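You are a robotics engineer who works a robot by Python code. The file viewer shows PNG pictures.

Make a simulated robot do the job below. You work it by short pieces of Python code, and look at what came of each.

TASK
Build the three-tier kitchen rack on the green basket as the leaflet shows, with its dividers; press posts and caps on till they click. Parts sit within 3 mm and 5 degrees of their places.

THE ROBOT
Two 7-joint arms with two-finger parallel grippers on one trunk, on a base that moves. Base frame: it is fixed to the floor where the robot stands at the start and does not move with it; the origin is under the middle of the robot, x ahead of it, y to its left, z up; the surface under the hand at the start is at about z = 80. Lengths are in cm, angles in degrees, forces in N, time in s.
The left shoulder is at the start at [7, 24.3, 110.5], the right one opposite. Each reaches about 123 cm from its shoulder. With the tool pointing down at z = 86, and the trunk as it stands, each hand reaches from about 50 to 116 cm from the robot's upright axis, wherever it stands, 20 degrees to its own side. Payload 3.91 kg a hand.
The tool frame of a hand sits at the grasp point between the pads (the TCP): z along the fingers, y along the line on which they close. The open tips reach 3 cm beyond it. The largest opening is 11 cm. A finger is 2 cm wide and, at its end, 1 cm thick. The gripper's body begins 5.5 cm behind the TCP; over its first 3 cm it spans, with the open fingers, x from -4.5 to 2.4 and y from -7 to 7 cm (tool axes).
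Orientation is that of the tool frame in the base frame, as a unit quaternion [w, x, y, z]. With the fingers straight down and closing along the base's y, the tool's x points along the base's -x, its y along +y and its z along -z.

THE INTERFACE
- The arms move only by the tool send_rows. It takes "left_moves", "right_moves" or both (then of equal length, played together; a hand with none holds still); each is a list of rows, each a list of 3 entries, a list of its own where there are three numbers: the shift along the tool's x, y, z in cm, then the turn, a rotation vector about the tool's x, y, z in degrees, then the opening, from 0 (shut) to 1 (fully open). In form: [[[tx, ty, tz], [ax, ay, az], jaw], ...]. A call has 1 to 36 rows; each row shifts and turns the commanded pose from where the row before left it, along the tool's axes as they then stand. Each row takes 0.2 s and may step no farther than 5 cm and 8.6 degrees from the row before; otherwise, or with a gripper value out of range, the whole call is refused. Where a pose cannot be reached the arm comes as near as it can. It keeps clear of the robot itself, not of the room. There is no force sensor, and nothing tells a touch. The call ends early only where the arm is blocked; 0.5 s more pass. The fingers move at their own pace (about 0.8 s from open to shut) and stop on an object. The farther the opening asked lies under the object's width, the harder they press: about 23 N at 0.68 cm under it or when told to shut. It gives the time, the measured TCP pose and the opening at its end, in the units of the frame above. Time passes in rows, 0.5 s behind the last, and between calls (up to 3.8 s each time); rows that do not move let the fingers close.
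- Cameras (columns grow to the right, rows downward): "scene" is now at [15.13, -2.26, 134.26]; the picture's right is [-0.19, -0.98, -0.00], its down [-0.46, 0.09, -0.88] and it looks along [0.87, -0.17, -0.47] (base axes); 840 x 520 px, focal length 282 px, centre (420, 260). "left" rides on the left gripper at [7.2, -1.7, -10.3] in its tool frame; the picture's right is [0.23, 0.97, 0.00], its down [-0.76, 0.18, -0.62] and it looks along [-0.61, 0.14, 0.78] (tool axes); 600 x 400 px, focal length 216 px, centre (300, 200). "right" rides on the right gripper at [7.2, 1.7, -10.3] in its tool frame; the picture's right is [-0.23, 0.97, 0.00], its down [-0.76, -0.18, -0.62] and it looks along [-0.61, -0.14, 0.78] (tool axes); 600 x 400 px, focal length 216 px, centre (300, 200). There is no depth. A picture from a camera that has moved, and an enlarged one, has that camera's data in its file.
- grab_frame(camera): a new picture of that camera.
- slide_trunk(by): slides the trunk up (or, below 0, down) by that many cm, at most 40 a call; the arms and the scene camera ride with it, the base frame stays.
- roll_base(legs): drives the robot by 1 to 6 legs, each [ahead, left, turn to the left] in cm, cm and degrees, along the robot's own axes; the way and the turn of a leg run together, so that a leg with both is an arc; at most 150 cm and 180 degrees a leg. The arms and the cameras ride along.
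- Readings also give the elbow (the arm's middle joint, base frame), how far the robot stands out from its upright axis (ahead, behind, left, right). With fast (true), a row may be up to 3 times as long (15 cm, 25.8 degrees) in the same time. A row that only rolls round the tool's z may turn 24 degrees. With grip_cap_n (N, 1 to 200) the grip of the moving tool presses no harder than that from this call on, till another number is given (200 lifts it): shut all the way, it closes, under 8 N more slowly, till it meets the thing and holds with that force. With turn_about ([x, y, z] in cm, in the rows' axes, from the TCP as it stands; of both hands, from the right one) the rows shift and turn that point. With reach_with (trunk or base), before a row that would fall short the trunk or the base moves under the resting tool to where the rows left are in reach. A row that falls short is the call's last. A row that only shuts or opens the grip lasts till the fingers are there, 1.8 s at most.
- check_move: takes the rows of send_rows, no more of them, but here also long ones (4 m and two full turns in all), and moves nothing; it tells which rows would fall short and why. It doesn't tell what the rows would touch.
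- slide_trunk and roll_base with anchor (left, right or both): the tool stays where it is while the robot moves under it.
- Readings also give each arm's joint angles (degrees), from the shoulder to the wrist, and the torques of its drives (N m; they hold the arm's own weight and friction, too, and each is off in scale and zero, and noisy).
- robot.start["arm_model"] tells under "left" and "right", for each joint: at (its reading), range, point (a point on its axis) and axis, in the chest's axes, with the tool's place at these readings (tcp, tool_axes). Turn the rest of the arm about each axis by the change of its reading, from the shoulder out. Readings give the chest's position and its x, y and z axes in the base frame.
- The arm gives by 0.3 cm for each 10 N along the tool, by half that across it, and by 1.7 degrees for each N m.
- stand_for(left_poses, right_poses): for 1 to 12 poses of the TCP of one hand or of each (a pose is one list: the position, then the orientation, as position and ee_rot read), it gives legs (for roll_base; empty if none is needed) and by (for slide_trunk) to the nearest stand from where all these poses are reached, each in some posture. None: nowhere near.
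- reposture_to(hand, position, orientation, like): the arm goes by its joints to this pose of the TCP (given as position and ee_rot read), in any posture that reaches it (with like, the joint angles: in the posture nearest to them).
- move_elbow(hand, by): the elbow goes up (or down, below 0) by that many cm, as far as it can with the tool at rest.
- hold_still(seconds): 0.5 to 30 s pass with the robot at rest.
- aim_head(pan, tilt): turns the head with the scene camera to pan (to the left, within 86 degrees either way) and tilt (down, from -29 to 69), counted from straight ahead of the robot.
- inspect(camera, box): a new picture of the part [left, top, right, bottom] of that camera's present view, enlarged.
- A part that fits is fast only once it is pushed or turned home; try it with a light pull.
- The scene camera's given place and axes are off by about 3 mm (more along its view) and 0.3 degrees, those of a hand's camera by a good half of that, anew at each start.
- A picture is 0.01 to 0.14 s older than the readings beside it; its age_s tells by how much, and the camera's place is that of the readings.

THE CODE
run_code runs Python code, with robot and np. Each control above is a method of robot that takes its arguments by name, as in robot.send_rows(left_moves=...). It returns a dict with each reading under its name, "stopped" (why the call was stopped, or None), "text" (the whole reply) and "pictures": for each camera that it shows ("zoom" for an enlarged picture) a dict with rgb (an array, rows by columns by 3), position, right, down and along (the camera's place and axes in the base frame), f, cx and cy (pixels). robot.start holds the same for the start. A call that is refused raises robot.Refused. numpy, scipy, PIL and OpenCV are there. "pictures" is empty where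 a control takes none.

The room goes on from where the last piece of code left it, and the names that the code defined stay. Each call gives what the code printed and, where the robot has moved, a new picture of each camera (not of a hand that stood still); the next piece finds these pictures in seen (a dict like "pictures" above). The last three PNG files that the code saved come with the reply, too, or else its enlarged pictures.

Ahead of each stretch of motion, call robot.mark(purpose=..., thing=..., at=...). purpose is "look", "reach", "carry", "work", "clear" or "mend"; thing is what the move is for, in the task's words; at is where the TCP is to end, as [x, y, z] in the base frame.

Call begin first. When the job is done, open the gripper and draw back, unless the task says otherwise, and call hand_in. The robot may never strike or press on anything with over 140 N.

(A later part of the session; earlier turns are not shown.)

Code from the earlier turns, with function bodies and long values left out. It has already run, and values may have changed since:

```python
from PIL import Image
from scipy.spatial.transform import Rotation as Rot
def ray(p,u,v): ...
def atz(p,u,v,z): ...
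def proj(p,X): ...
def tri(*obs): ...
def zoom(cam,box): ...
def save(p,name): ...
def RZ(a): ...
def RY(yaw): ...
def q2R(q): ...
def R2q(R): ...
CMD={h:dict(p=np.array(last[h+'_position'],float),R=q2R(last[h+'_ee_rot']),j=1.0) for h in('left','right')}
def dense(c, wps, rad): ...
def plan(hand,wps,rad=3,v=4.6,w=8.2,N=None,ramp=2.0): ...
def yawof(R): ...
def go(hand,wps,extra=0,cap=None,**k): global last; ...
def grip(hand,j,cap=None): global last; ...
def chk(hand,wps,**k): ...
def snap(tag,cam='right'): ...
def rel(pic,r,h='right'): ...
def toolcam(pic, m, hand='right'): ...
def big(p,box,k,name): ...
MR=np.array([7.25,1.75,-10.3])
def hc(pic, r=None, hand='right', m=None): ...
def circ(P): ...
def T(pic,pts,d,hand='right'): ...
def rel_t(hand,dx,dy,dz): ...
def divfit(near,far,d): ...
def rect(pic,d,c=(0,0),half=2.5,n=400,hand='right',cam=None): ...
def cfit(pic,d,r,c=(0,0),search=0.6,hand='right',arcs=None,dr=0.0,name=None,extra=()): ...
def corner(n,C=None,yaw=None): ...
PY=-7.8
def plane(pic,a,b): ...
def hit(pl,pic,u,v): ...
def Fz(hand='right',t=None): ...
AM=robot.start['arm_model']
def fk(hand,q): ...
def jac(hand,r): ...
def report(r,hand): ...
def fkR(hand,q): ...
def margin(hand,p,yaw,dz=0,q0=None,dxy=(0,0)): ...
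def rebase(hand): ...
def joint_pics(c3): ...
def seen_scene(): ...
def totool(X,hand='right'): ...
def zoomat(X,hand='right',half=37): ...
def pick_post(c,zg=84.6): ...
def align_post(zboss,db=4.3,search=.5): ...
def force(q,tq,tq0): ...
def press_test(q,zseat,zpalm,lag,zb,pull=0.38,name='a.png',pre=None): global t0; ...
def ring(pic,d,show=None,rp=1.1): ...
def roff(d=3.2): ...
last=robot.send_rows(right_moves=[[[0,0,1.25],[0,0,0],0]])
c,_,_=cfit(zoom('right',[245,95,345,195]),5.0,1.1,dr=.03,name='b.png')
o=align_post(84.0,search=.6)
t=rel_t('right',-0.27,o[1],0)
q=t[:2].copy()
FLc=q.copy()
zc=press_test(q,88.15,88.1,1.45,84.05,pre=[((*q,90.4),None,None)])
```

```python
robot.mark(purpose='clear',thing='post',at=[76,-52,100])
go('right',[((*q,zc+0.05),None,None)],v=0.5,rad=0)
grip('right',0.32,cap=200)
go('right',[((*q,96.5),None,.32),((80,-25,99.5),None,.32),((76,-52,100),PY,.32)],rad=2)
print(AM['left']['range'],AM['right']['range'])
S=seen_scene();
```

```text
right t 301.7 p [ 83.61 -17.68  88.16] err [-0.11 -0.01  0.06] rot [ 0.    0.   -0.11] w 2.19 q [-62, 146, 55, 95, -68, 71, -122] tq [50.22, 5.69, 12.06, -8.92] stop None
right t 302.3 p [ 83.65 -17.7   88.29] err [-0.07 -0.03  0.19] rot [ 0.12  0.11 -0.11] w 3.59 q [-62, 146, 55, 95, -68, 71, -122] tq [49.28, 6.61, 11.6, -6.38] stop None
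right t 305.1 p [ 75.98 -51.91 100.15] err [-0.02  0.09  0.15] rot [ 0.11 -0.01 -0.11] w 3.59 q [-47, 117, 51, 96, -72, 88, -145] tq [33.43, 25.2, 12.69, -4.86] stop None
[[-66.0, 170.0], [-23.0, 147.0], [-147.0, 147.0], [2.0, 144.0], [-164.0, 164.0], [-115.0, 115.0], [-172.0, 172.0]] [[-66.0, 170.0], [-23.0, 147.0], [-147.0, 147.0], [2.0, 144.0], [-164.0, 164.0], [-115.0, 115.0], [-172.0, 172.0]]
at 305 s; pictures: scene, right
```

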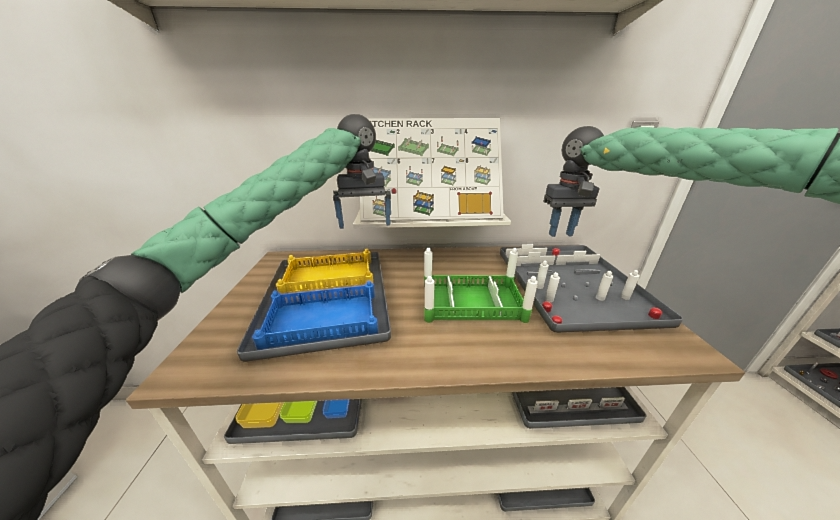

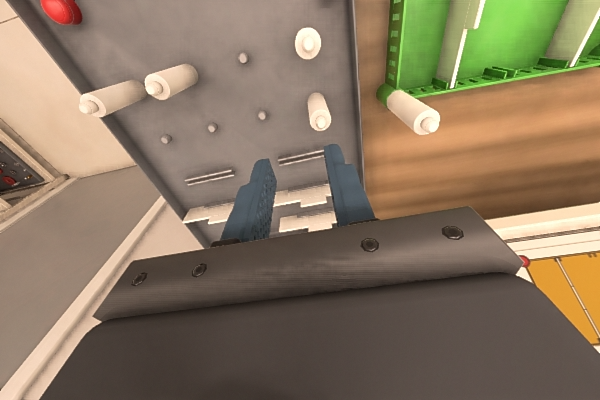

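```python
ZB=zoom('scene',[235,235,405,365]);save(ZB,'a.png')
ZG=zoom('scene',[410,235,560,330]);save(ZG,'b.png')
ZL=zoom('left',[270,0,540,180]);save(ZL,'c.png')
print(ZB['rgb'].shape,ZG['rgb'].shape,ZL['rgb'].shape)
```

```text
(520, 840, 3) (520, 840, 3) (400, 600, 3)
at 305 s; pictures: a.png, b.png, c.png
```

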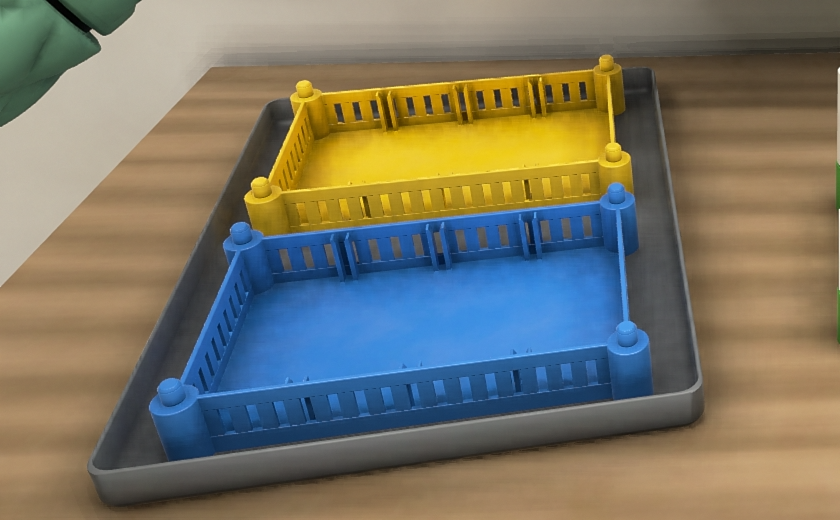

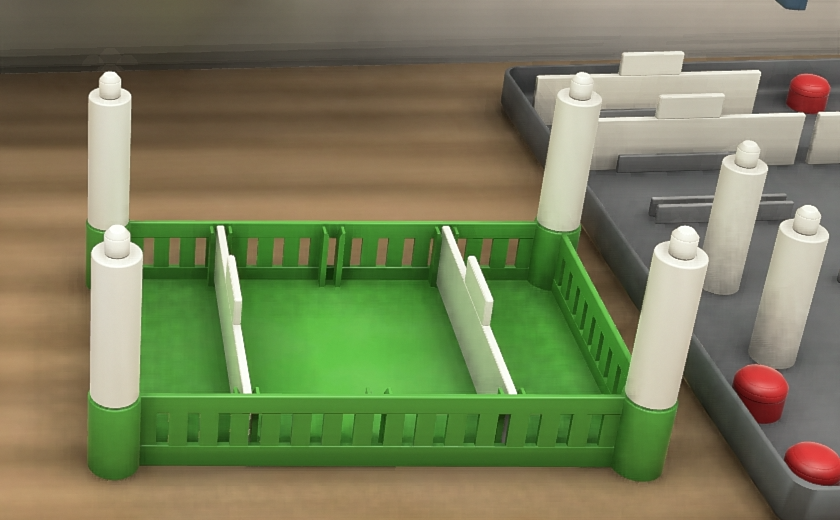

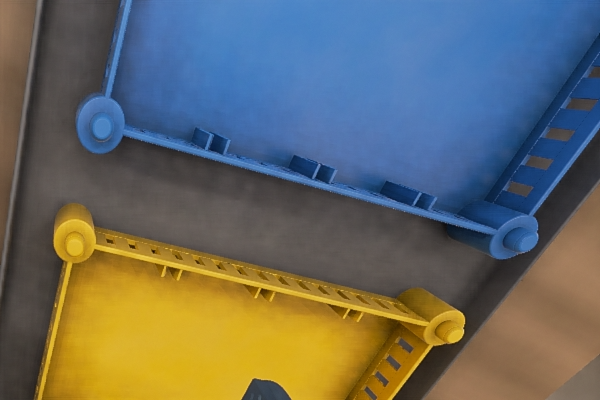

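```python
def fitrect(P):
    # P order NL,NR,FL,FR
    P=np.array(P)[:,:2];M=np.array([[-7.5,12],[-7.5,-12],[7.5,12],[7.5,-12]]);c=P.mean(0);Q=P-c
    a=np.arctan2((M[:,0]*Q[:,1]-M[:,1]*Q[:,0]).sum(),(M*Q).sum());R=np.array([[np.cos(a),-np.sin(a)],[np.sin(a),np.cos(a)]])
    s=(Q*(M@R.T)).sum()/(M*M).sum()
    return c,np.degrees(a),s,Q-M@R.T
B=[atz(ZB,u,v,85.6) for u,v in [(169,383),(627,325),(240,226),(617,187)]];print(np.array(B),fitrect(B))
Y=[atz(ZB,u,v,85.6) for u,v in [(260,181),(613,146),(304,84),(606,58)]];print(np.array(Y),fitrect(Y))
G=[atz(ZG,u,v,92.7) for u,v in [(117,229),(685,230),(110,75),(582,76)]];print(np.array(G),fitrect(G))
print(tri((ZB,617,187),(ZL,101,127)),tri((ZB,240,226),(ZL,527,241)),tri((ZB,613,146),(ZL,74,247)),tri((ZB,260,181),(ZL,457,335)))
ZF1=zoom('left',[170,115,250,175]);save(ZF1,'a.png');ZF2=zoom('left',[355,155,435,215]);save(ZF2,'b.png')
camL=toolcam(dict(f=215.7,cx=300,cy=200),(7.25,-1.75,-10.3),'left')
for zz in (ZF1,ZF2): print(zz['f'],zz['cx'],zz['cy'])
```

```text
[[66.25 22.91 85.6 ]
 [66.43 -0.91 85.6 ]
 [81.06 22.98 85.6 ]
 [81.14 -0.82 85.6 ]] (array([73.72, 11.04]), np.float64(0.3215447027371489), np.float64(0.9897937046613952), array([[ 0.1 , -0.09],
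       [ 0.14,  0.1 ],
       [-0.1 , -0.1 ],
       [-0.14,  0.09]]))
[[ 86.57  23.04  85.6 ]
 [ 86.74  -0.72  85.6 ]
 [101.33  23.11  85.6 ]
 [101.52  -0.57  85.6 ]] (array([94.04, 11.21]), np.float64(0.4350774667602726), np.float64(0.9871770798901631), array([[ 0.12, -0.12],
       [ 0.11,  0.13],
       [-0.12, -0.16],
       [-0.11,  0.16]]))
[[ 69.16 -14.73  92.7 ]
 [ 64.54 -38.02  92.7 ]
 [ 83.75 -17.63  92.7 ]
 [ 79.08 -40.89  92.7 ]] (array([ 74.14, -27.82]), np.float64(-11.268848791787125), np.float64(0.9891315445259767), array([[ 0.04, -0.15],
       [ 0.11,  0.1 ],
       [-0.08, -0.12],
       [-0.06,  0.16]]))
(array([81.11, -0.72, 85.63]), [0.11, 0.11]) (array([80.81, 22.99, 85.88]), [0.15, 0.15]) (array([86.75, -0.64, 85.6 ]), [0.08, 0.08]) (array([86.32, 23.09, 85.93]), [0.23, 0.23])
1438.1 900.0 566.7
1438.1 -333.3 300.0
at 305 s; pictures: a.png, b.png
```

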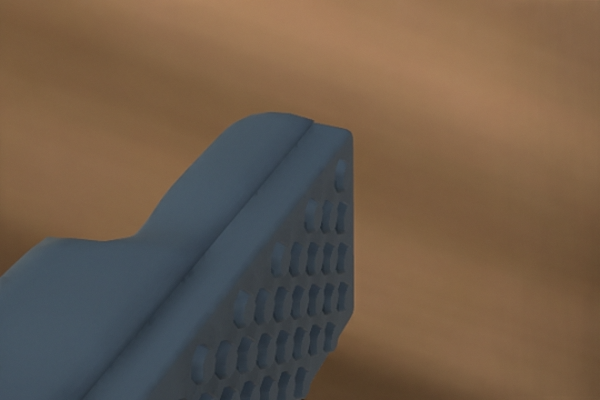

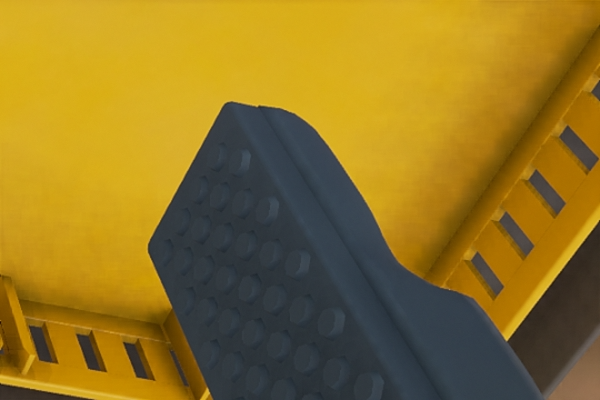

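```python
ML=(7.2,-1.7,-10.3)
a=T(ZF1,[(354,130),(355,317)],3,'left');b=T(ZF2,[(227,100),(147,249)],3,'left');print(a,b,(a.mean(0)+b.mean(0))/2)
# candidates: name, grasp offset in basket frame (x,y), tool yaw relative to basket
for nm,off,dy in [('left short',(0,12),0),('right short',(0,-12),0),('near +90',(-7.5,3),90),('near -90',(-7.5,3),-90)]:
    for c0,yw,z in [((73.7,11.05),0.3,84),((94.05,11.2),.4,84),((74.15,-27.9),-11.3,95),((74.15,-27.9),-11.3,109)]:
        a_=np.radians(yw);p=np.array(c0)+np.array([[np.cos(a_),-np.sin(a_)],[np.sin(a_),np.cos(a_)]])@off
        print(nm,np.round(p,1),z,margin('left',(*p,z),yw+dy),margin('left',(*p,z),yw+dy,q0=[-45,120,45,95,-70,80,-140])[0:2],margin('left',(*p,z),yw+dy,q0=[45,60,-45,95,70,-80,40])[0:2])
```

```text
[[ 0.89 -5.58  3.  ]
 [-1.16 -5.58  3.  ]] [[ 0.88  5.88  3.  ]
 [-1.14  5.89  3.  ]] [-0.13  0.15  3.  ]
left short [73.6 23. ] 84 (np.float64(35.0), [105, 49, -109, 109, 97, -80, 58], 0.0) (np.float64(8.4), [-58, 139, 47, 109, -72, 65, -125]) (np.float64(35.0), [106, 49, -110, 109, 97, -79, 58])
left short [94.  23.2] 84 (np.float64(35.9), [102, 33, -111, 75, 104, -79, 39], 0.0) (np.float64(-3.4), [-69, 150, 54, 75, -65, 71, -144]) (np.float64(35.9), [102, 33, -111, 75, 104, -79, 39])
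left short [ 76.5 -16.1] 95 (np.float64(33.0), [109, 10, -103, 86, 110, -82, 61], 0.0) (np.float64(-21.9), [-81, 169, 90, 86, -81, 92, -116]) (np.float64(33.0), [109, 10, -103, 86, 110, -82, 61])
left short [ 76.5 -16.1] 109 (np.float64(30.7), [123, 8, -108, 81, 124, -84, 55], 0.0) (np.float64(-23.3), [-70, 170, 90, 81, -71, 96, -119]) (np.float64(30.7), [123, 8, -108, 81, 124, -84, 55])
right short [73.8 -0.9] 84 (np.float64(38.9), [105, 26, -108, 102, 101, -76, 73], 0.0) (np.float64(-7.9), [-74, 155, 70, 102, -78, 75, -107]) (np.float64(38.9), [105, 26, -108, 102, 101, -76, 73])
right short [94.1 -0.8] 84 (np.float64(36.6), [101, 14, -110, 68, 107, -78, 50], 0.0) (np.float64(-17.4), [-83, 164, 79, 68, -80, 83, -129]) (np.float64(36.6), [101, 14, -110, 68, 107, -78, 50])
right short [ 71.8 -39.7] 95 (np.float64(9.9), [100, -13, -90, 65, 100, -92, 67], 0.0) (np.float64(-46.1), [-80, 193, 90, 65, -80, 92, -113]) (np.float64(9.9), [100, -13, -90, 65, 100, -92, 67])
right short [ 71.8 -39.7] 109 (np.float64(8.3), [111, -15, -90, 58, 110, -96, 63], 0.0) (np.float64(-47.7), [-69, 195, 90, 58, -70, 96, -117]) (np.float64(8.3), [111, -15, -90, 58, 110, -96, 63])
near +90 [66.2 14. ] 84 (np.float64(10.3), [72, 43, -67, 118, 82, -105, 162], 0.0) (np.float64(5.6), [-60, 141, 54, 118, -76, 66, -20]) (np.float64(10.3), [72, 43, -67, 118, 82, -105, 162])
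near +90 [86.5 14.1] 84 (np.float64(30.6), [108, 31, -116, 88, 106, -74, 141], 0.0) (np.float64(-3.3), [-69, 150, 59, 88, -70, 71, -40]) (np.float64(30.6), [108, 31, -116, 88, 106, -74, 141])
near +90 [ 67.4 -23.5] 95 (np.float64(6.4), [84, 3, -71, 92, 84, -109, 166], 0.0) (np.float64(-27.3), [-79, 174, 90, 92, -79, 91, -15]) (np.float64(6.4), [84, 3, -71, 92, 84, -109, 166])
near +90 [ 67.4 -23.5] 109 (np.float64(23.6), [133, 1, -115, 86, 136, -75, 148], 0.0) (np.float64(-28.0), [-67, 175, 90, 86, -68, 93, -19]) (np.float64(23.6), [133, 1, -115, 86, 136, -75, 148])
near -90 [66.2 14. ] 84 (np.float64(25.9), [92, 46, -92, 118, 91, -89, -17], 0.0) (np.float64(-25.3), [-90, 134, 91, 118, -90, 90, -197]) (np.float64(25.9), [92, 46, -92, 118, 91, -89, -17])
near -90 [86.5 14.1] 84 (np.float64(37.0), [104, 33, -110, 88, 102, -78, -38], 0.0) (np.float64(-44.3), [-90, 145, 90, 88, -90, 90, -216]) (np.float64(37.0), [104, 33, -110, 88, 102, -78, -38])
near -90 [ 67.4 -23.5] 95 (np.float64(28.6), [105, 6, -95, 92, 105, -86, -16], 0.0) (np.float64(-27.3), [-79, 174, 90, 92, -79, 91, -195]) (np.float64(28.6), [105, 6, -95, 92, 105, -86, -16])
near -90 [ 67.4 -23.5] 109 (np.float64(27.6), [119, 5, -97, 86, 119, -87, -22], 0.0) (np.float64(-28.0), [-67, 175, 90, 86, -68, 93, -199]) (np.float64(27.6), [119, 5, -97, 86, 119, -87, -22])
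at 305 s; pictures: none, as the robot has not moved
```

```python
ML=(7.33,-1.85,-10.3)
print('tray near rim',atz(ZB,400,441,82.3),atz(ZB,400,447,82.3),'wall top',atz(ZB,410,369,84.3))
Z2=zoom('scene',[295,310,345,350]);save(Z2,'a.png')
Z3=zoom('left',[395,55,440,90]);save(Z3,'b.png')
chk('left',[((72,8,98),-60,.4),((66.6,11.05,93),-89.7,.27),((66.6,11.05,89),-89.7,.27)])
```

```text
tray near rim [63.2  11.45 82.3 ] [62.75 11.39 82.3 ] wall top [66.55 11.01 84.3 ]
14 every row is in reach
at 305 s; pictures: scene, a.png, b.png
```

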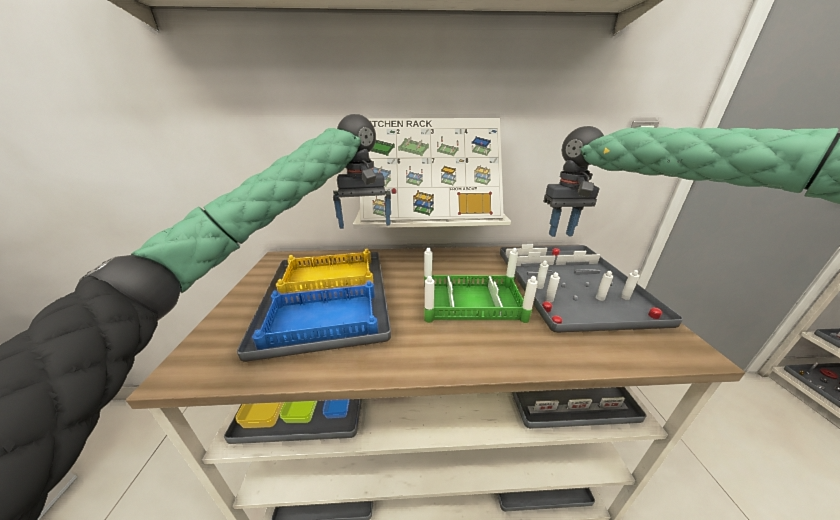

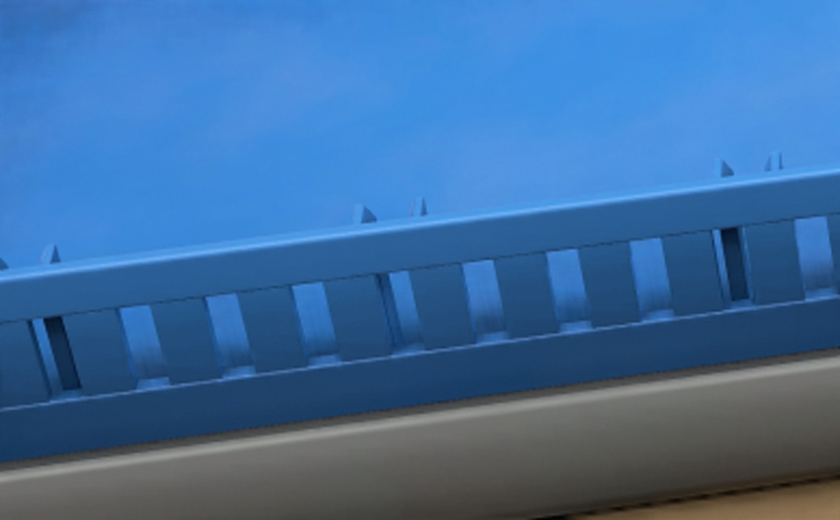

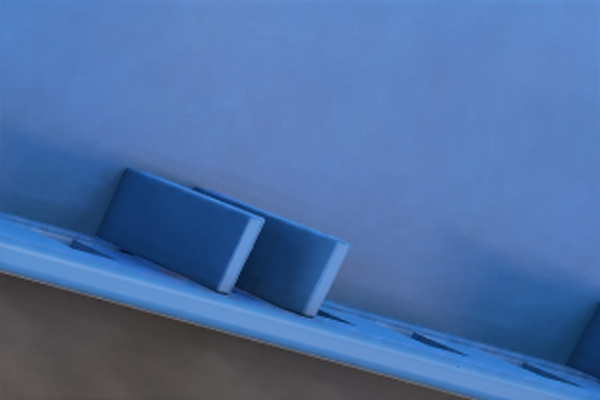

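```python
robot.mark(purpose='reach',thing='blue basket',at=[66.6,11.05,84.6])
go('left',[((72,8,98),-60,.4),((66.6,11.05,93),-89.7,.28),((66.6,11.05,89),-89.7,.28)])
HL=robot.grab_frame(camera='left')['pictures']['left']
Z1=zoom('left',[240,80,380,200]);save(Z1,'a.png')
```

```text
left t 308.9 p [66.56 11.22 88.65] err [-0.04  0.17 -0.35] rot [ 0.16 -0.16  0.1 ] w 3.15 q [89, 43, -82, 118, 92, -97, -15] tq [42.64, -0.94, 20.25, 0.34] stop None
at 309 s; pictures: scene, left, a.png
```

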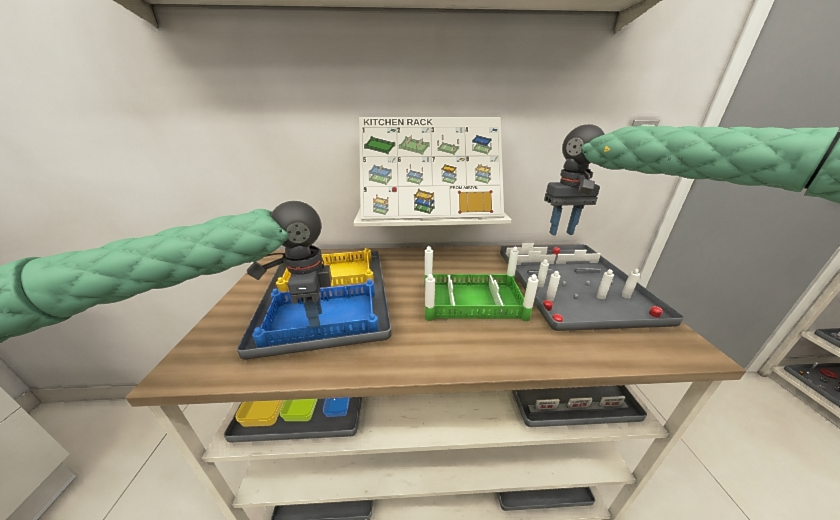

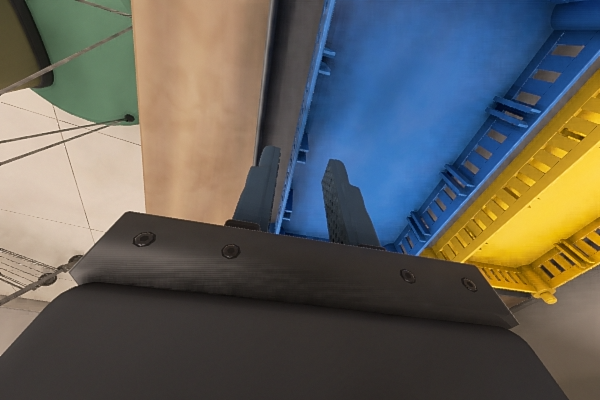

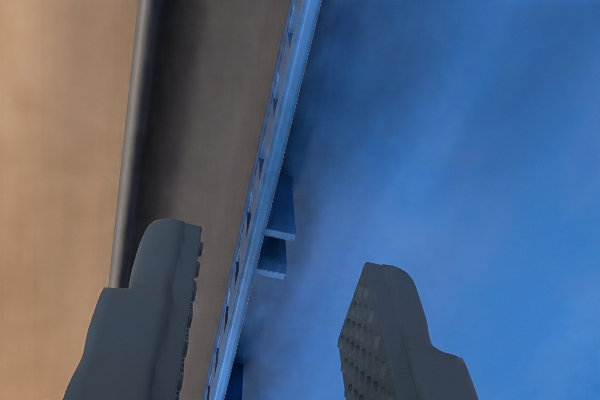

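```python
CMD['left']['p']=CMD['left']['p']+np.array([0.03,0.2,-0.42]);print(CMD['left']['p'])
d=CMD['left']['p'][2]-84.25
Zr=zoom('left',[280,135,330,175]);save(Zr,'a.png')
print(T(Z1,[(266,233),(296,238),(257,273),(286,278)],d,'left'))
print(T(Z1,[(313,3),(219,397)],d,'left'))
im=rect(HL,d,c=(2,0),half=8,n=800,hand='left');save(im,'b.png')
```

```text
[66.63 11.25 88.58]
[[ 0.54 -0.3   4.33]
 [ 0.58  0.37  4.33]
 [-0.46 -0.28  4.33]
 [-0.44  0.4   4.33]]
[[ 5.1  -0.48  4.33]
 [-4.2  -0.46  4.33]]
at 309 s; pictures: a.png, b.png
```

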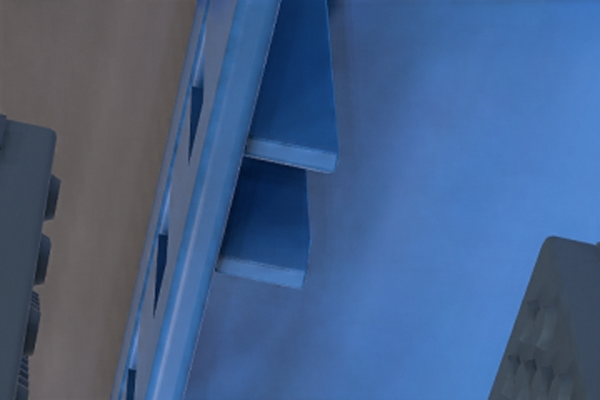

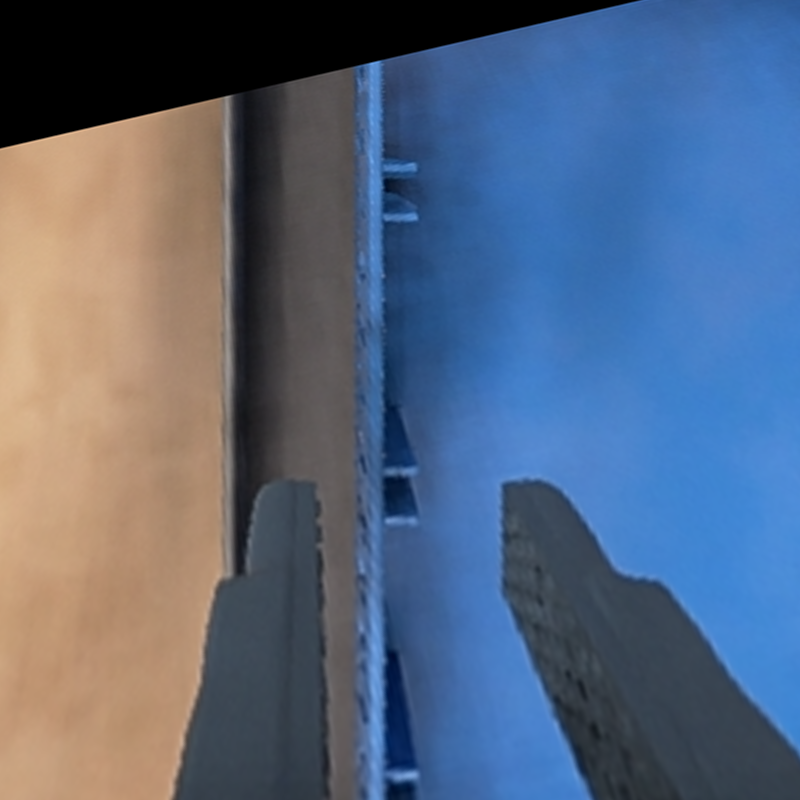

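```python
t=rel_t('left',0.05,-0.12,0);tb=t.copy()
go('left',[((t[0],t[1],87.5),None,.25),((t[0],t[1],84.55),None,.22)],v=2.5)
grip('left',0,cap=200)
ZB1=zoom('scene',[235,235,405,365])
if last['left_gripper_width']>0.6:
    robot.mark(purpose='carry',thing='blue basket',at=[67.1,-26.4,98.6])
    go('left',[((t[0],t[1],92),None,None),((t[0],t[1]-4,98.8),None,None),((66.95,-26.35,99.3),-101.3,None)],rad=3,v=3.5)
ZA=zoom('scene',[405,190,565,300]);save(ZA,'a.png');save(ZB1,'b.png')
```

```text
left t 310.4 p [66.44 11.44 84.54] err [-0.07  0.14 -0.01] rot [-0.16  0.16  0.02] w 2.83 q [86, 43, -83, 118, 89, -95, -15] tq [41.73, 0.62, 20.44, 0.78] stop None
left t 311.0 p [66.47 11.49 84.55] err [-0.04  0.19  0.  ] rot [-0.08  0.08  0.19] w 0.98 q [86, 43, -83, 118, 89, -95, -15] tq [41.96, 0.27, 19.46, 1.36] stop None
left t 314.6 p [ 66.92 -26.41  99.37] err [-0.03 -0.06  0.07] rot [ 0.    0.   -0.15] w 0.98 q [98, 3, -80, 90, 97, -100, -13] tq [49.81, 1.85, 22.32, -1.75] stop None
at 315 s; pictures: scene, left, a.png, b.png
```

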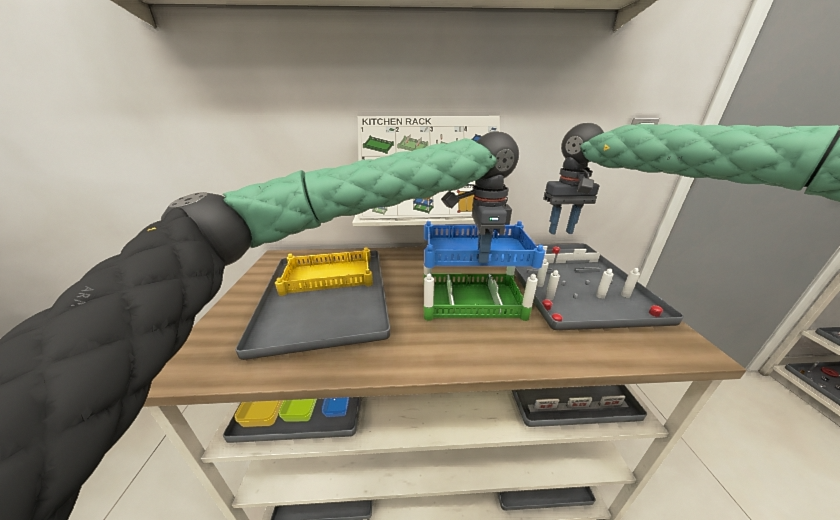

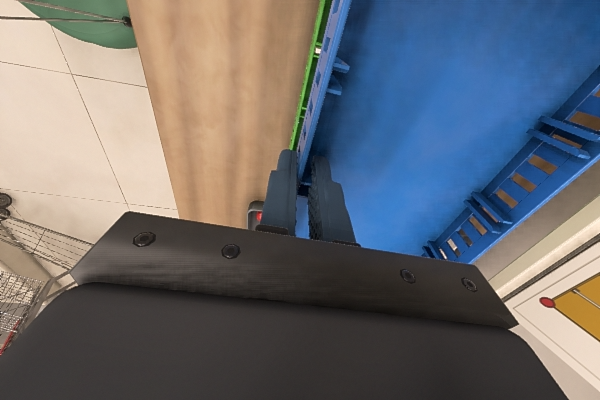

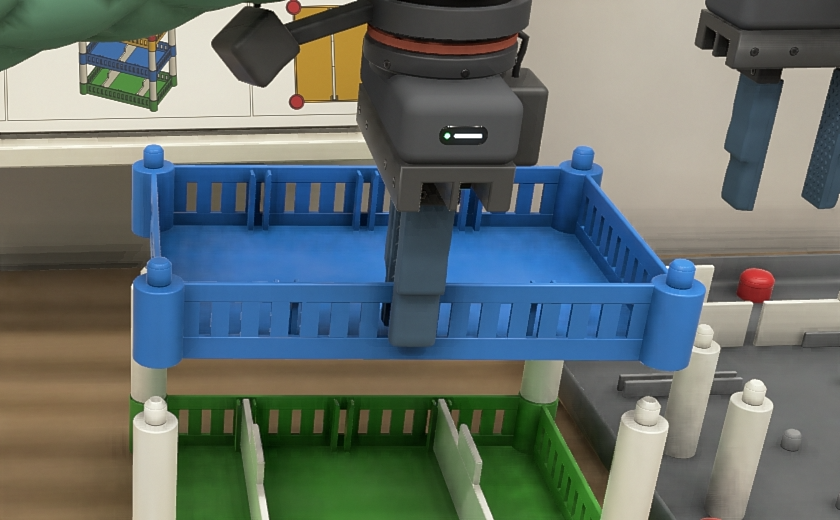

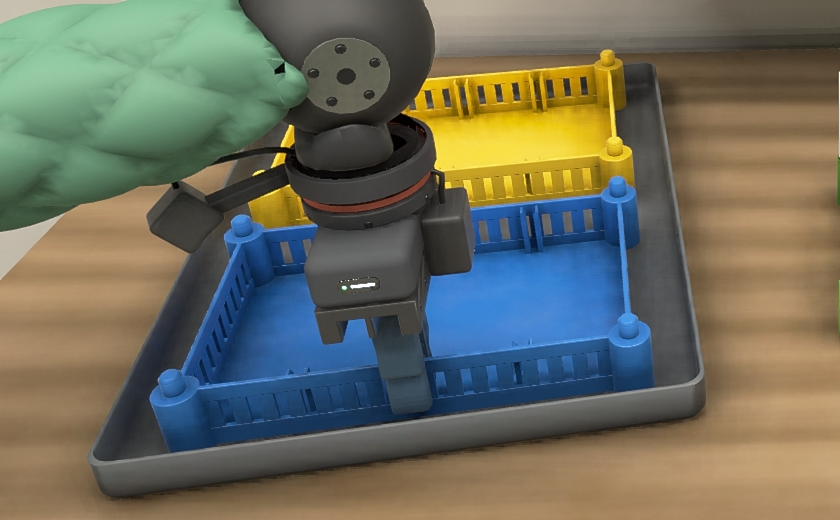

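```python
def cs(pic,k=0.85):
    o=dict(pic);o['position']=np.array(pic['position'])-k*np.array(pic['along']);return o
def crops(pic,uvs,h=20,k=7,name='a.png',nc=3):
    ims=[]
    for u,v in uvs:
        u=int(round(u));v=int(round(v))
        im=np.array(Image.fromarray(pic['rgb']).crop((u-h,v-h,u+h,v+h)).resize((2*h*k,2*h*k),Image.BICUBIC));ims.append(im)
    while len(ims)%nc: ims.append(np.zeros_like(ims[0]))
    save(np.vstack([np.hstack(ims[i:i+nc]) for i in range(0,len(ims),nc)]),name)
ZA=zoom('scene',[415,210,555,297]);save(ZA,'b.png');C=cs(ZA)
c0=np.array([74.15,-27.9])
def corners(c0,yaw):
    a=np.radians(yaw);R=np.array([[np.cos(a),-np.sin(a)],[np.sin(a),np.cos(a)]]);return np.array(c0)+np.array([[-7.5,12],[-7.5,-12],[7.5,12],[7.5,-12]])@R.T
K=corners(c0,-11.3)
uvs=[proj(C,(*k,100.3)) for k in K]+[proj(C,(*k,92.7)) for k in K[:2]];uvs=np.round(uvs);print(uvs)
crops(ZA,uvs,name='a.png')
HR=robot.grab_frame(camera='right')['pictures']['right'];save(HR,'c.png')
```

```text
[[ 85. 207.]
 [744. 207.]
 [ 78.  65.]
 [620.  64.]
 [ 83. 385.]
 [705. 386.]]
at 315 s; pictures: b.png, a.png, c.png
```

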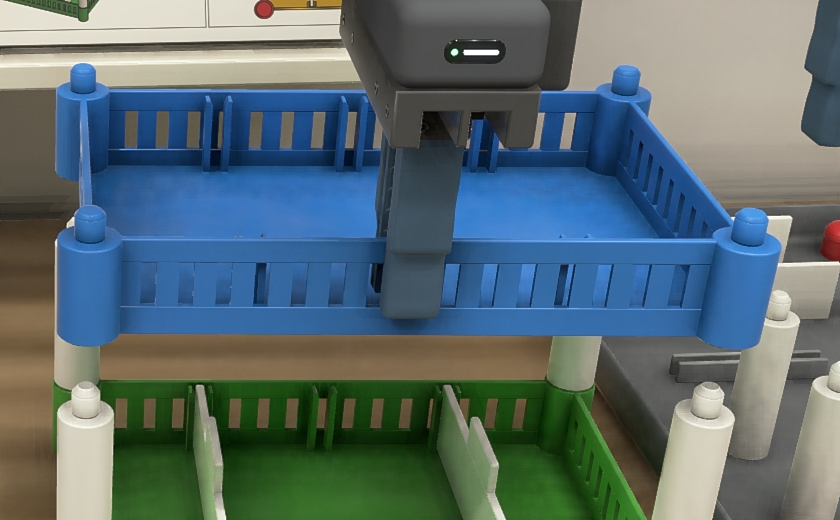

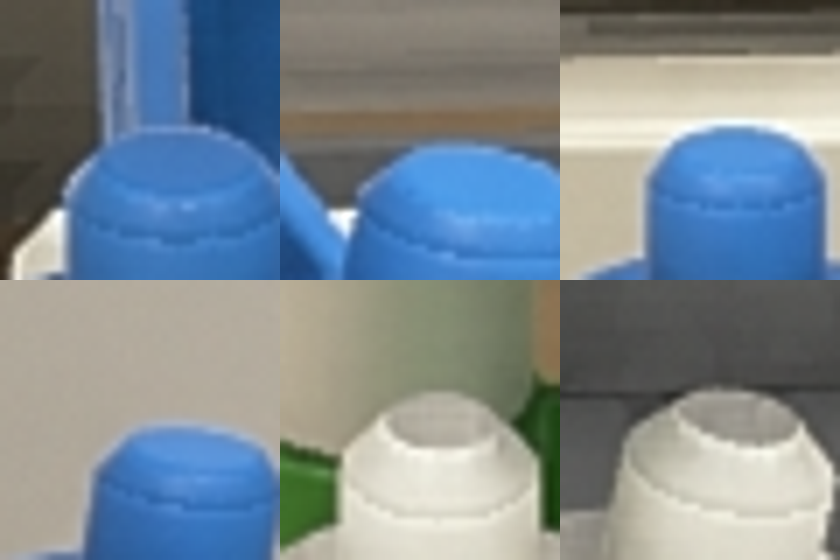

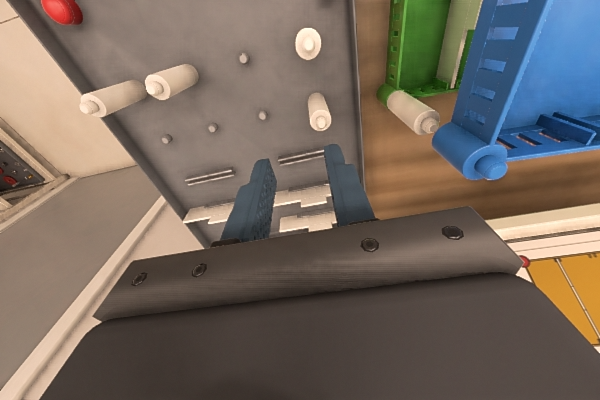

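```python
ZR=zoom('right',[400,95,520,190]);save(ZR,'a.png')
from scipy.optimize import least_squares
M4=np.array([[-7.5,12,0],[-7.5,-12,0],[7.5,12,0],[7.5,-12,0.]])
def pnp(obs,x0,fix=None):
    def pts(x): return x[:3]+M4@Rot.from_euler('xyz',x[3:],degrees=True).as_matrix().T
    def res(x):
        P=pts(x);r=[(proj(c,P[i])-np.array(uv))/w for c,i,uv,w in obs];r=np.concatenate(r)
        if fix: r=np.r_[r,[(x[k]-v)/s for k,(v,s) in fix.items()]]
        return r
    s=least_squares(res,np.array(x0,float));return s.x,pts(s.x),np.round(s.fun,1)
ob=[(C,0,(89.86,209.4),.5),(C,1,(751.1,211.6),.5),(C,2,(83.0,65.9),.5),(C,3,(626.9,67.9),.5)]
xb,Pb,r_=pnp(ob,[74,-28,100,0,0,-11]);print(xb,Pb,r_)
og=[(C,0,(86.1,385.1),.5),(C,1,(710.4,385.9),.5)]
xg,Pg,r_=pnp(og,[74,-28,92.7,0,0,-11],{3:(0,.3),4:(0,.01)});print(xg,Pg,r_)
CG=cs(ZG);xg2,Pg2,r_=pnp([(CG,i,uv,1) for i,uv in enumerate([(117,229),(685,230),(110,75),(582,76)])],[74,-28,92.7,0,0,-11]);print(xg2,Pg2,r_)
```

```text
[ 73.82 -28.02 100.29   0.15  -0.04 -11.48] [[ 68.86 -14.76 100.32]
 [ 64.08 -38.28 100.26]
 [ 83.56 -17.75 100.33]
 [ 78.78 -41.27 100.27]] [-0.1 -0.3  0.1  0.3  0.2  0.4 -0.2 -0.4]
[ 73.95 -27.98  92.81   0.     0.   -11.34] [[ 68.96 -14.74  92.81]
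 [ 64.24 -38.27  92.81]
 [ 83.67 -17.69  92.81]
 [ 78.95 -41.22  92.81]] [0. 0. 0. 0. 0. 0.]
[ 74.05 -27.96  92.72   0.03  -0.02 -11.22] [[ 69.03 -14.73  92.73]
 [ 64.36 -38.27  92.72]
 [ 83.74 -17.65  92.73]
 [ 79.08 -41.19  92.72]] [ 0.  -0.1 -0.   0.1 -0.1  0.1  0.  -0.1]
at 315 s; pictures: a.png
```

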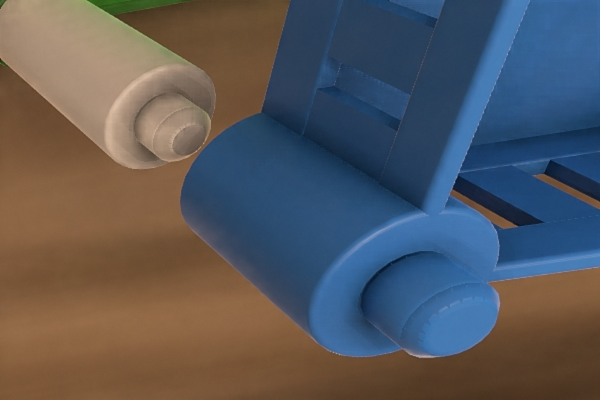

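```python
def hcam(pic,hand,p=None,R=None):
    p=CMD[hand]['p'] if p is None else np.array(p);R=CMD[hand]['R'] if R is None else R
    c=toolcam(pic,MR if hand=='right' else ML,hand);o=dict(pic)
    o['position']=p+R@c['position']
    for k in('right','down','along'): o[k]=R@c[k]
    return o
print(last['right_position'],CMD['right']['p'])
CR_=hcam(ZR,'right',last['right_position'],q2R(last['right_ee_rot']))
print(atz(CR_,188,137,92.75),atz(CR_,457,322,100.27),tri((CR_,457,322),(C,626.9,67.9)))
```

```text
[75.95, -51.91, 100.15] [ 76. -52. 100.]
[ 78.98 -41.15  92.75] [ 78.59 -41.3  100.27] (array([ 78.67, -41.24, 100.26]), [0.05, 0.05])
at 315 s; pictures: none, as the robot has not moved
```

```python
p=CMD['left']['p'].copy();qb=p[:2]+[0.25,0.04]
robot.mark(purpose='carry',thing='blue basket',at=[*qb,95.7])
tl0=last['left_joint torques'][0]
go('left',[((*qb,98.2),-101.1,None),((*qb,95.75),None,None)],v=0.6,rad=0)
ZA=zoom('scene',[415,220,555,307]);save(ZA,'a.png');ZR=zoom('right',[400,95,520,190]);save(ZR,'b.png')
```

```text
left t 316.6 p [ 67.04 -26.23  95.7 ] err [-0.16  0.08 -0.05] rot [-0.16  0.02 -0.35] w 0.98 q [95, 3, -82, 91, 95, -98, -13] tq [50.0, 0.37, 22.09, -0.68] stop None
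at 317 s; pictures: scene, left, a.png, b.png
```

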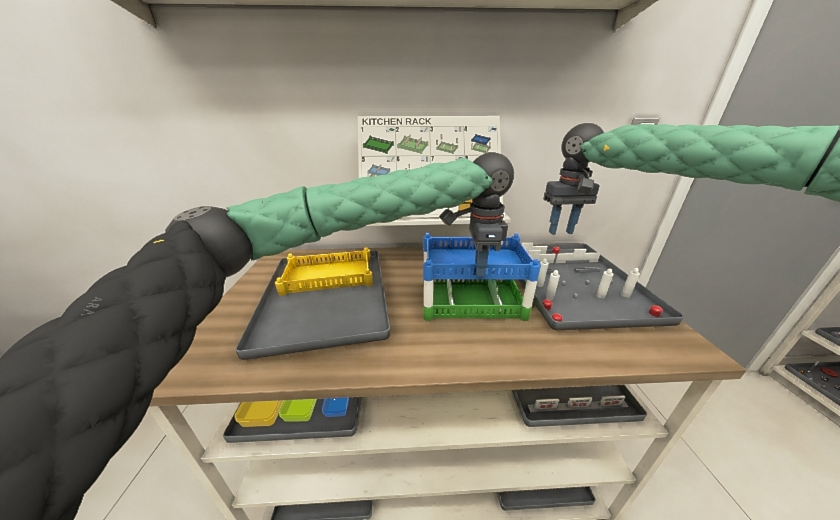

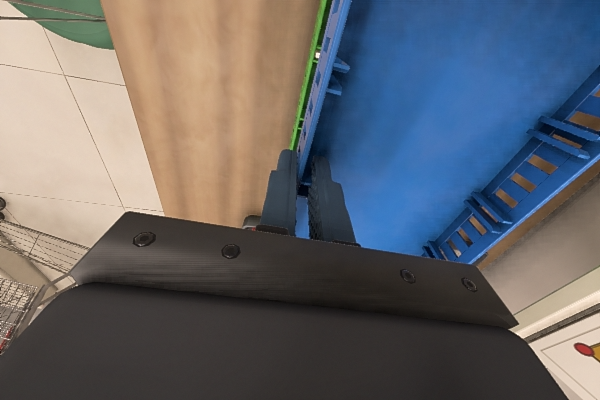

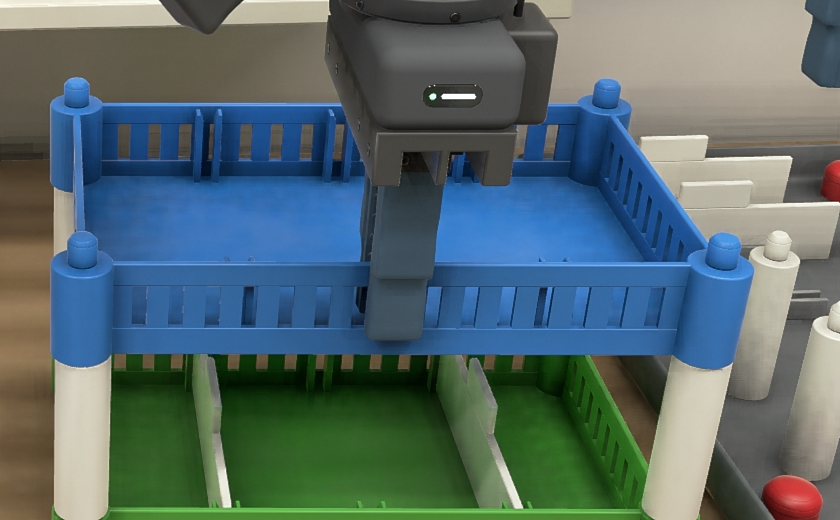

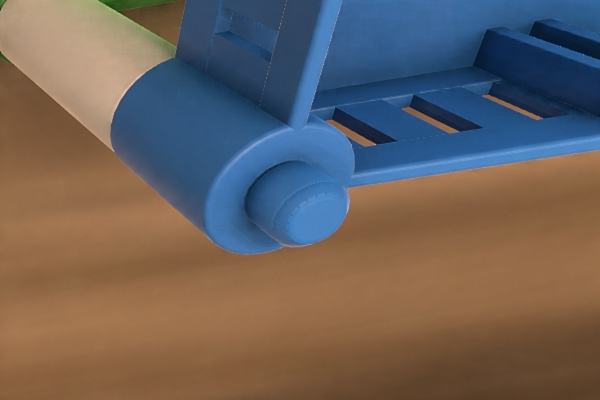

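```python
robot.mark(purpose='work',thing='blue basket',at=[*qb,95.6])
tl0=last['left_joint torques'][0]
def nearpics(z,box=None):
    S_=seen_scene();uv=proj(cs(S_),(*Pg[0][:2],z));uv2=proj(cs(S_),(*Pg[1][:2],z))
    return zoom('scene',[415,uv[1]-30,555,uv[1]+57])
A0=nearpics(91.4)
go('left',[((*qb,94.35),None,None)],v=0.5,rad=0,extra=1);print('F',Fz('left',tl0));zc=last['left_position'][2]
A1=nearpics(91.4)
go('left',[((*qb,zc+0.5),None,None)],v=0.6,rad=0)
A2=nearpics(91.4)
save(A1,'a.png');save(A2,'b.png');ZR=zoom('right',[370,75,490,170]);save(ZR,'c.png')
```

```text
left t 317.9 p [ 67.04 -26.24  95.65] err [-0.16  0.07  1.3 ] rot [-0.18 -0.15 -0.35] w 0.93 q [96, 3, -82, 90, 95, -98, -13] tq [32.73, -1.25, 5.47, 0.41] stop None
F 28.8
left t 319.4 p [ 67.05 -26.18  96.07] err [-0.15  0.13 -0.08] rot [-0.09 -0.07 -0.35] w 0.97 q [96, 3, -82, 91, 95, -98, -13] tq [49.74, 1.04, 22.24, -0.72] stop None
at 319 s; pictures: scene, left, a.png, b.png, c.png
```

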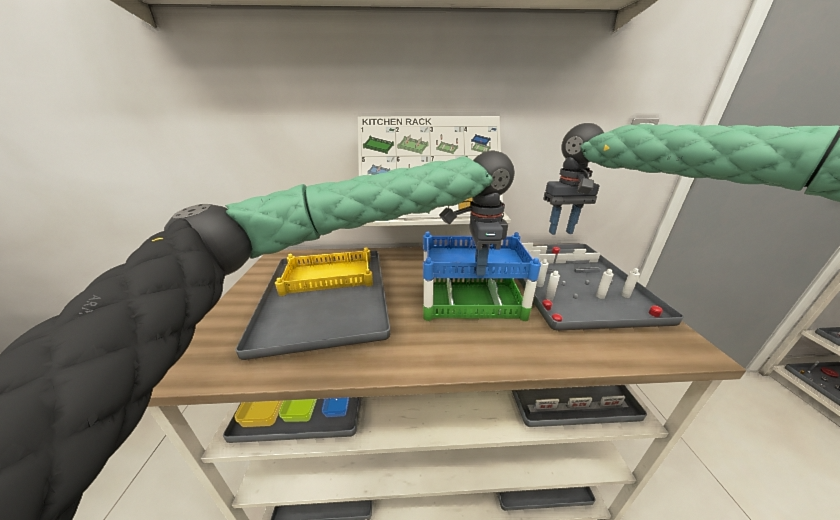

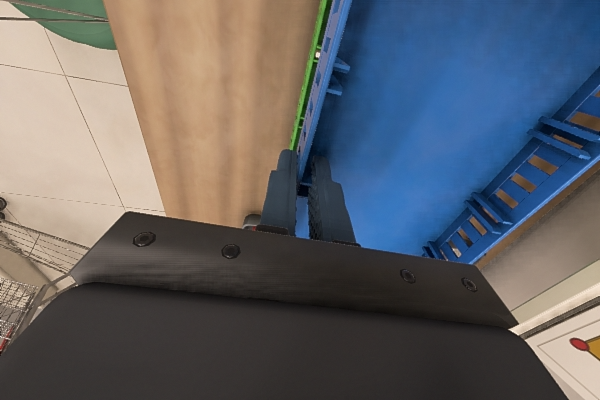

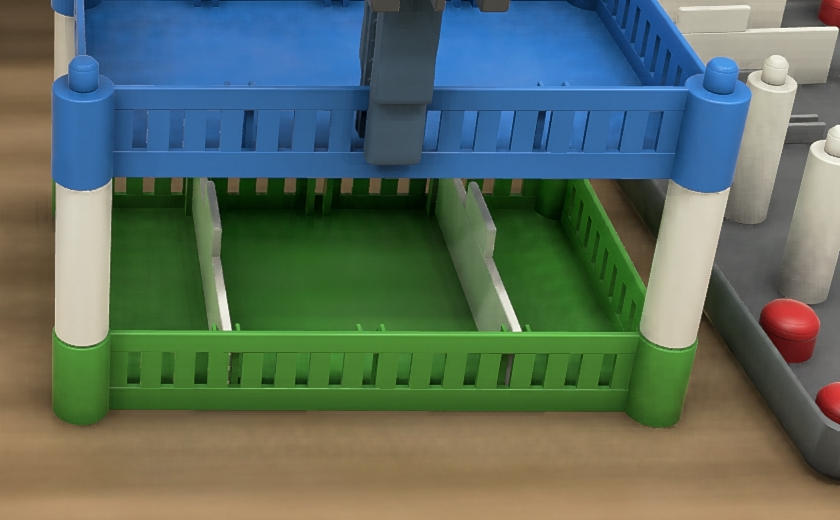

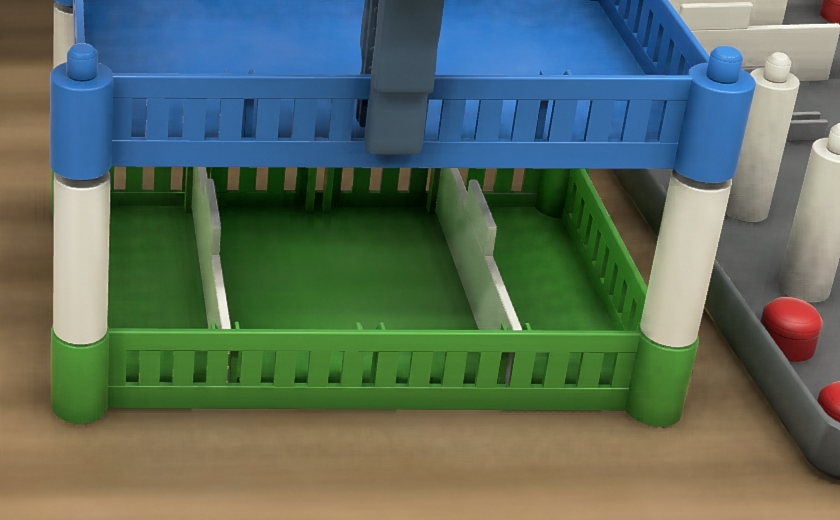

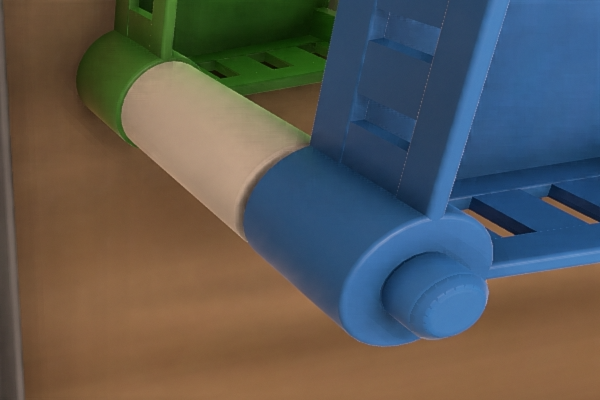

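```python
Z=zoom('scene',[425,125,505,165]);save(Z,'a.png')
Z=zoom('scene',[355,112,505,190]);save(Z,'b.png')
```

```text
at 319 s; pictures: a.png, b.png
```

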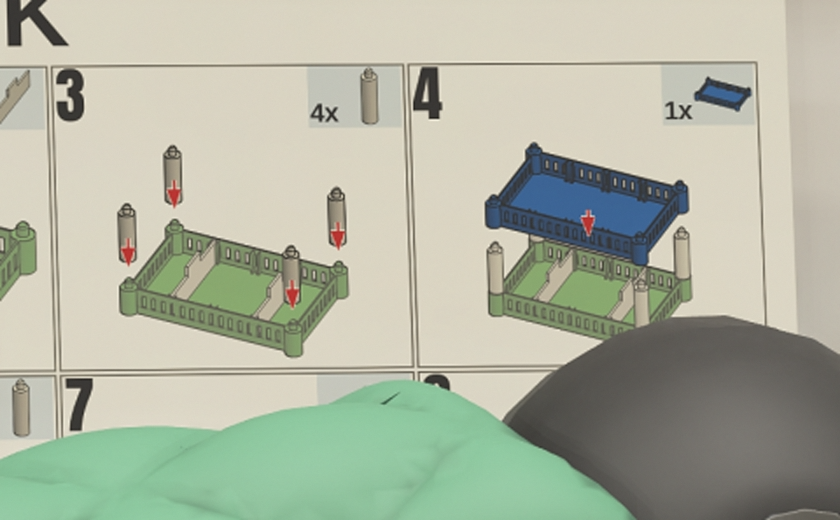

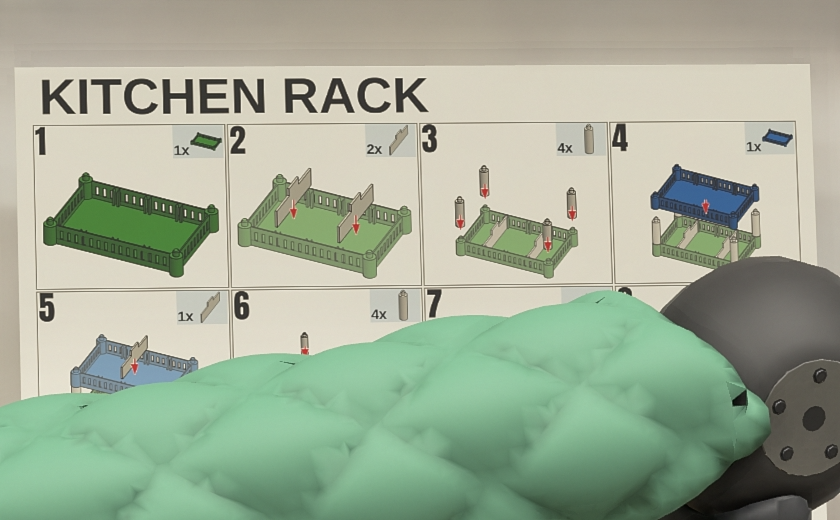

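```python
robot.mark(purpose='carry',thing='blue basket',at=[*qb,95.6])
go('left',[((qb[0]-0.1,qb[1]+0.05,95.55),None,None)],v=0.5,rad=0)
robot.mark(purpose='clear',thing='blue basket',at=[*qb,101.5])
grip('left',0.26)
go('left',[((qb[0]-0.1,qb[1]+0.05,101.5),None,None),((70,0,101.5),-92,.28),((76,10,98),-89.6,.28),((86.85,11.4,92),-89.6,.28),((86.85,11.4,88.8),-89.6,.28)],rad=1.5)
ZA=zoom('scene',[415,220,555,327]);save(ZA,'a.png')
```

```text
left t 320.5 p [ 67.08 -26.18  95.67] err [-0.02  0.08  0.12] rot [-0.09 -0.07  0.07] w 0.97 q [96, 3, -82, 91, 95, -98, -13] tq [48.01, -0.94, 20.23, -0.95] stop None
left t 321.6 p [ 66.91 -26.19  95.6 ] err [-0.19  0.07  0.05] rot [0.   0.   0.07] w 2.86 q [95, 3, -82, 91, 95, -98, -13] tq [49.19, 0.46, 21.22, -0.48] stop None
left t 325.0 p [86.73 11.33 88.72] err [-0.12 -0.07 -0.08] rot [ 0.08 -0.08  0.09] w 3.09 q [92, 33, -86, 88, 91, -95, -34] tq [51.97, -2.38, 21.09, 0.83] stop None
at 325 s; pictures: scene, left, a.png
```

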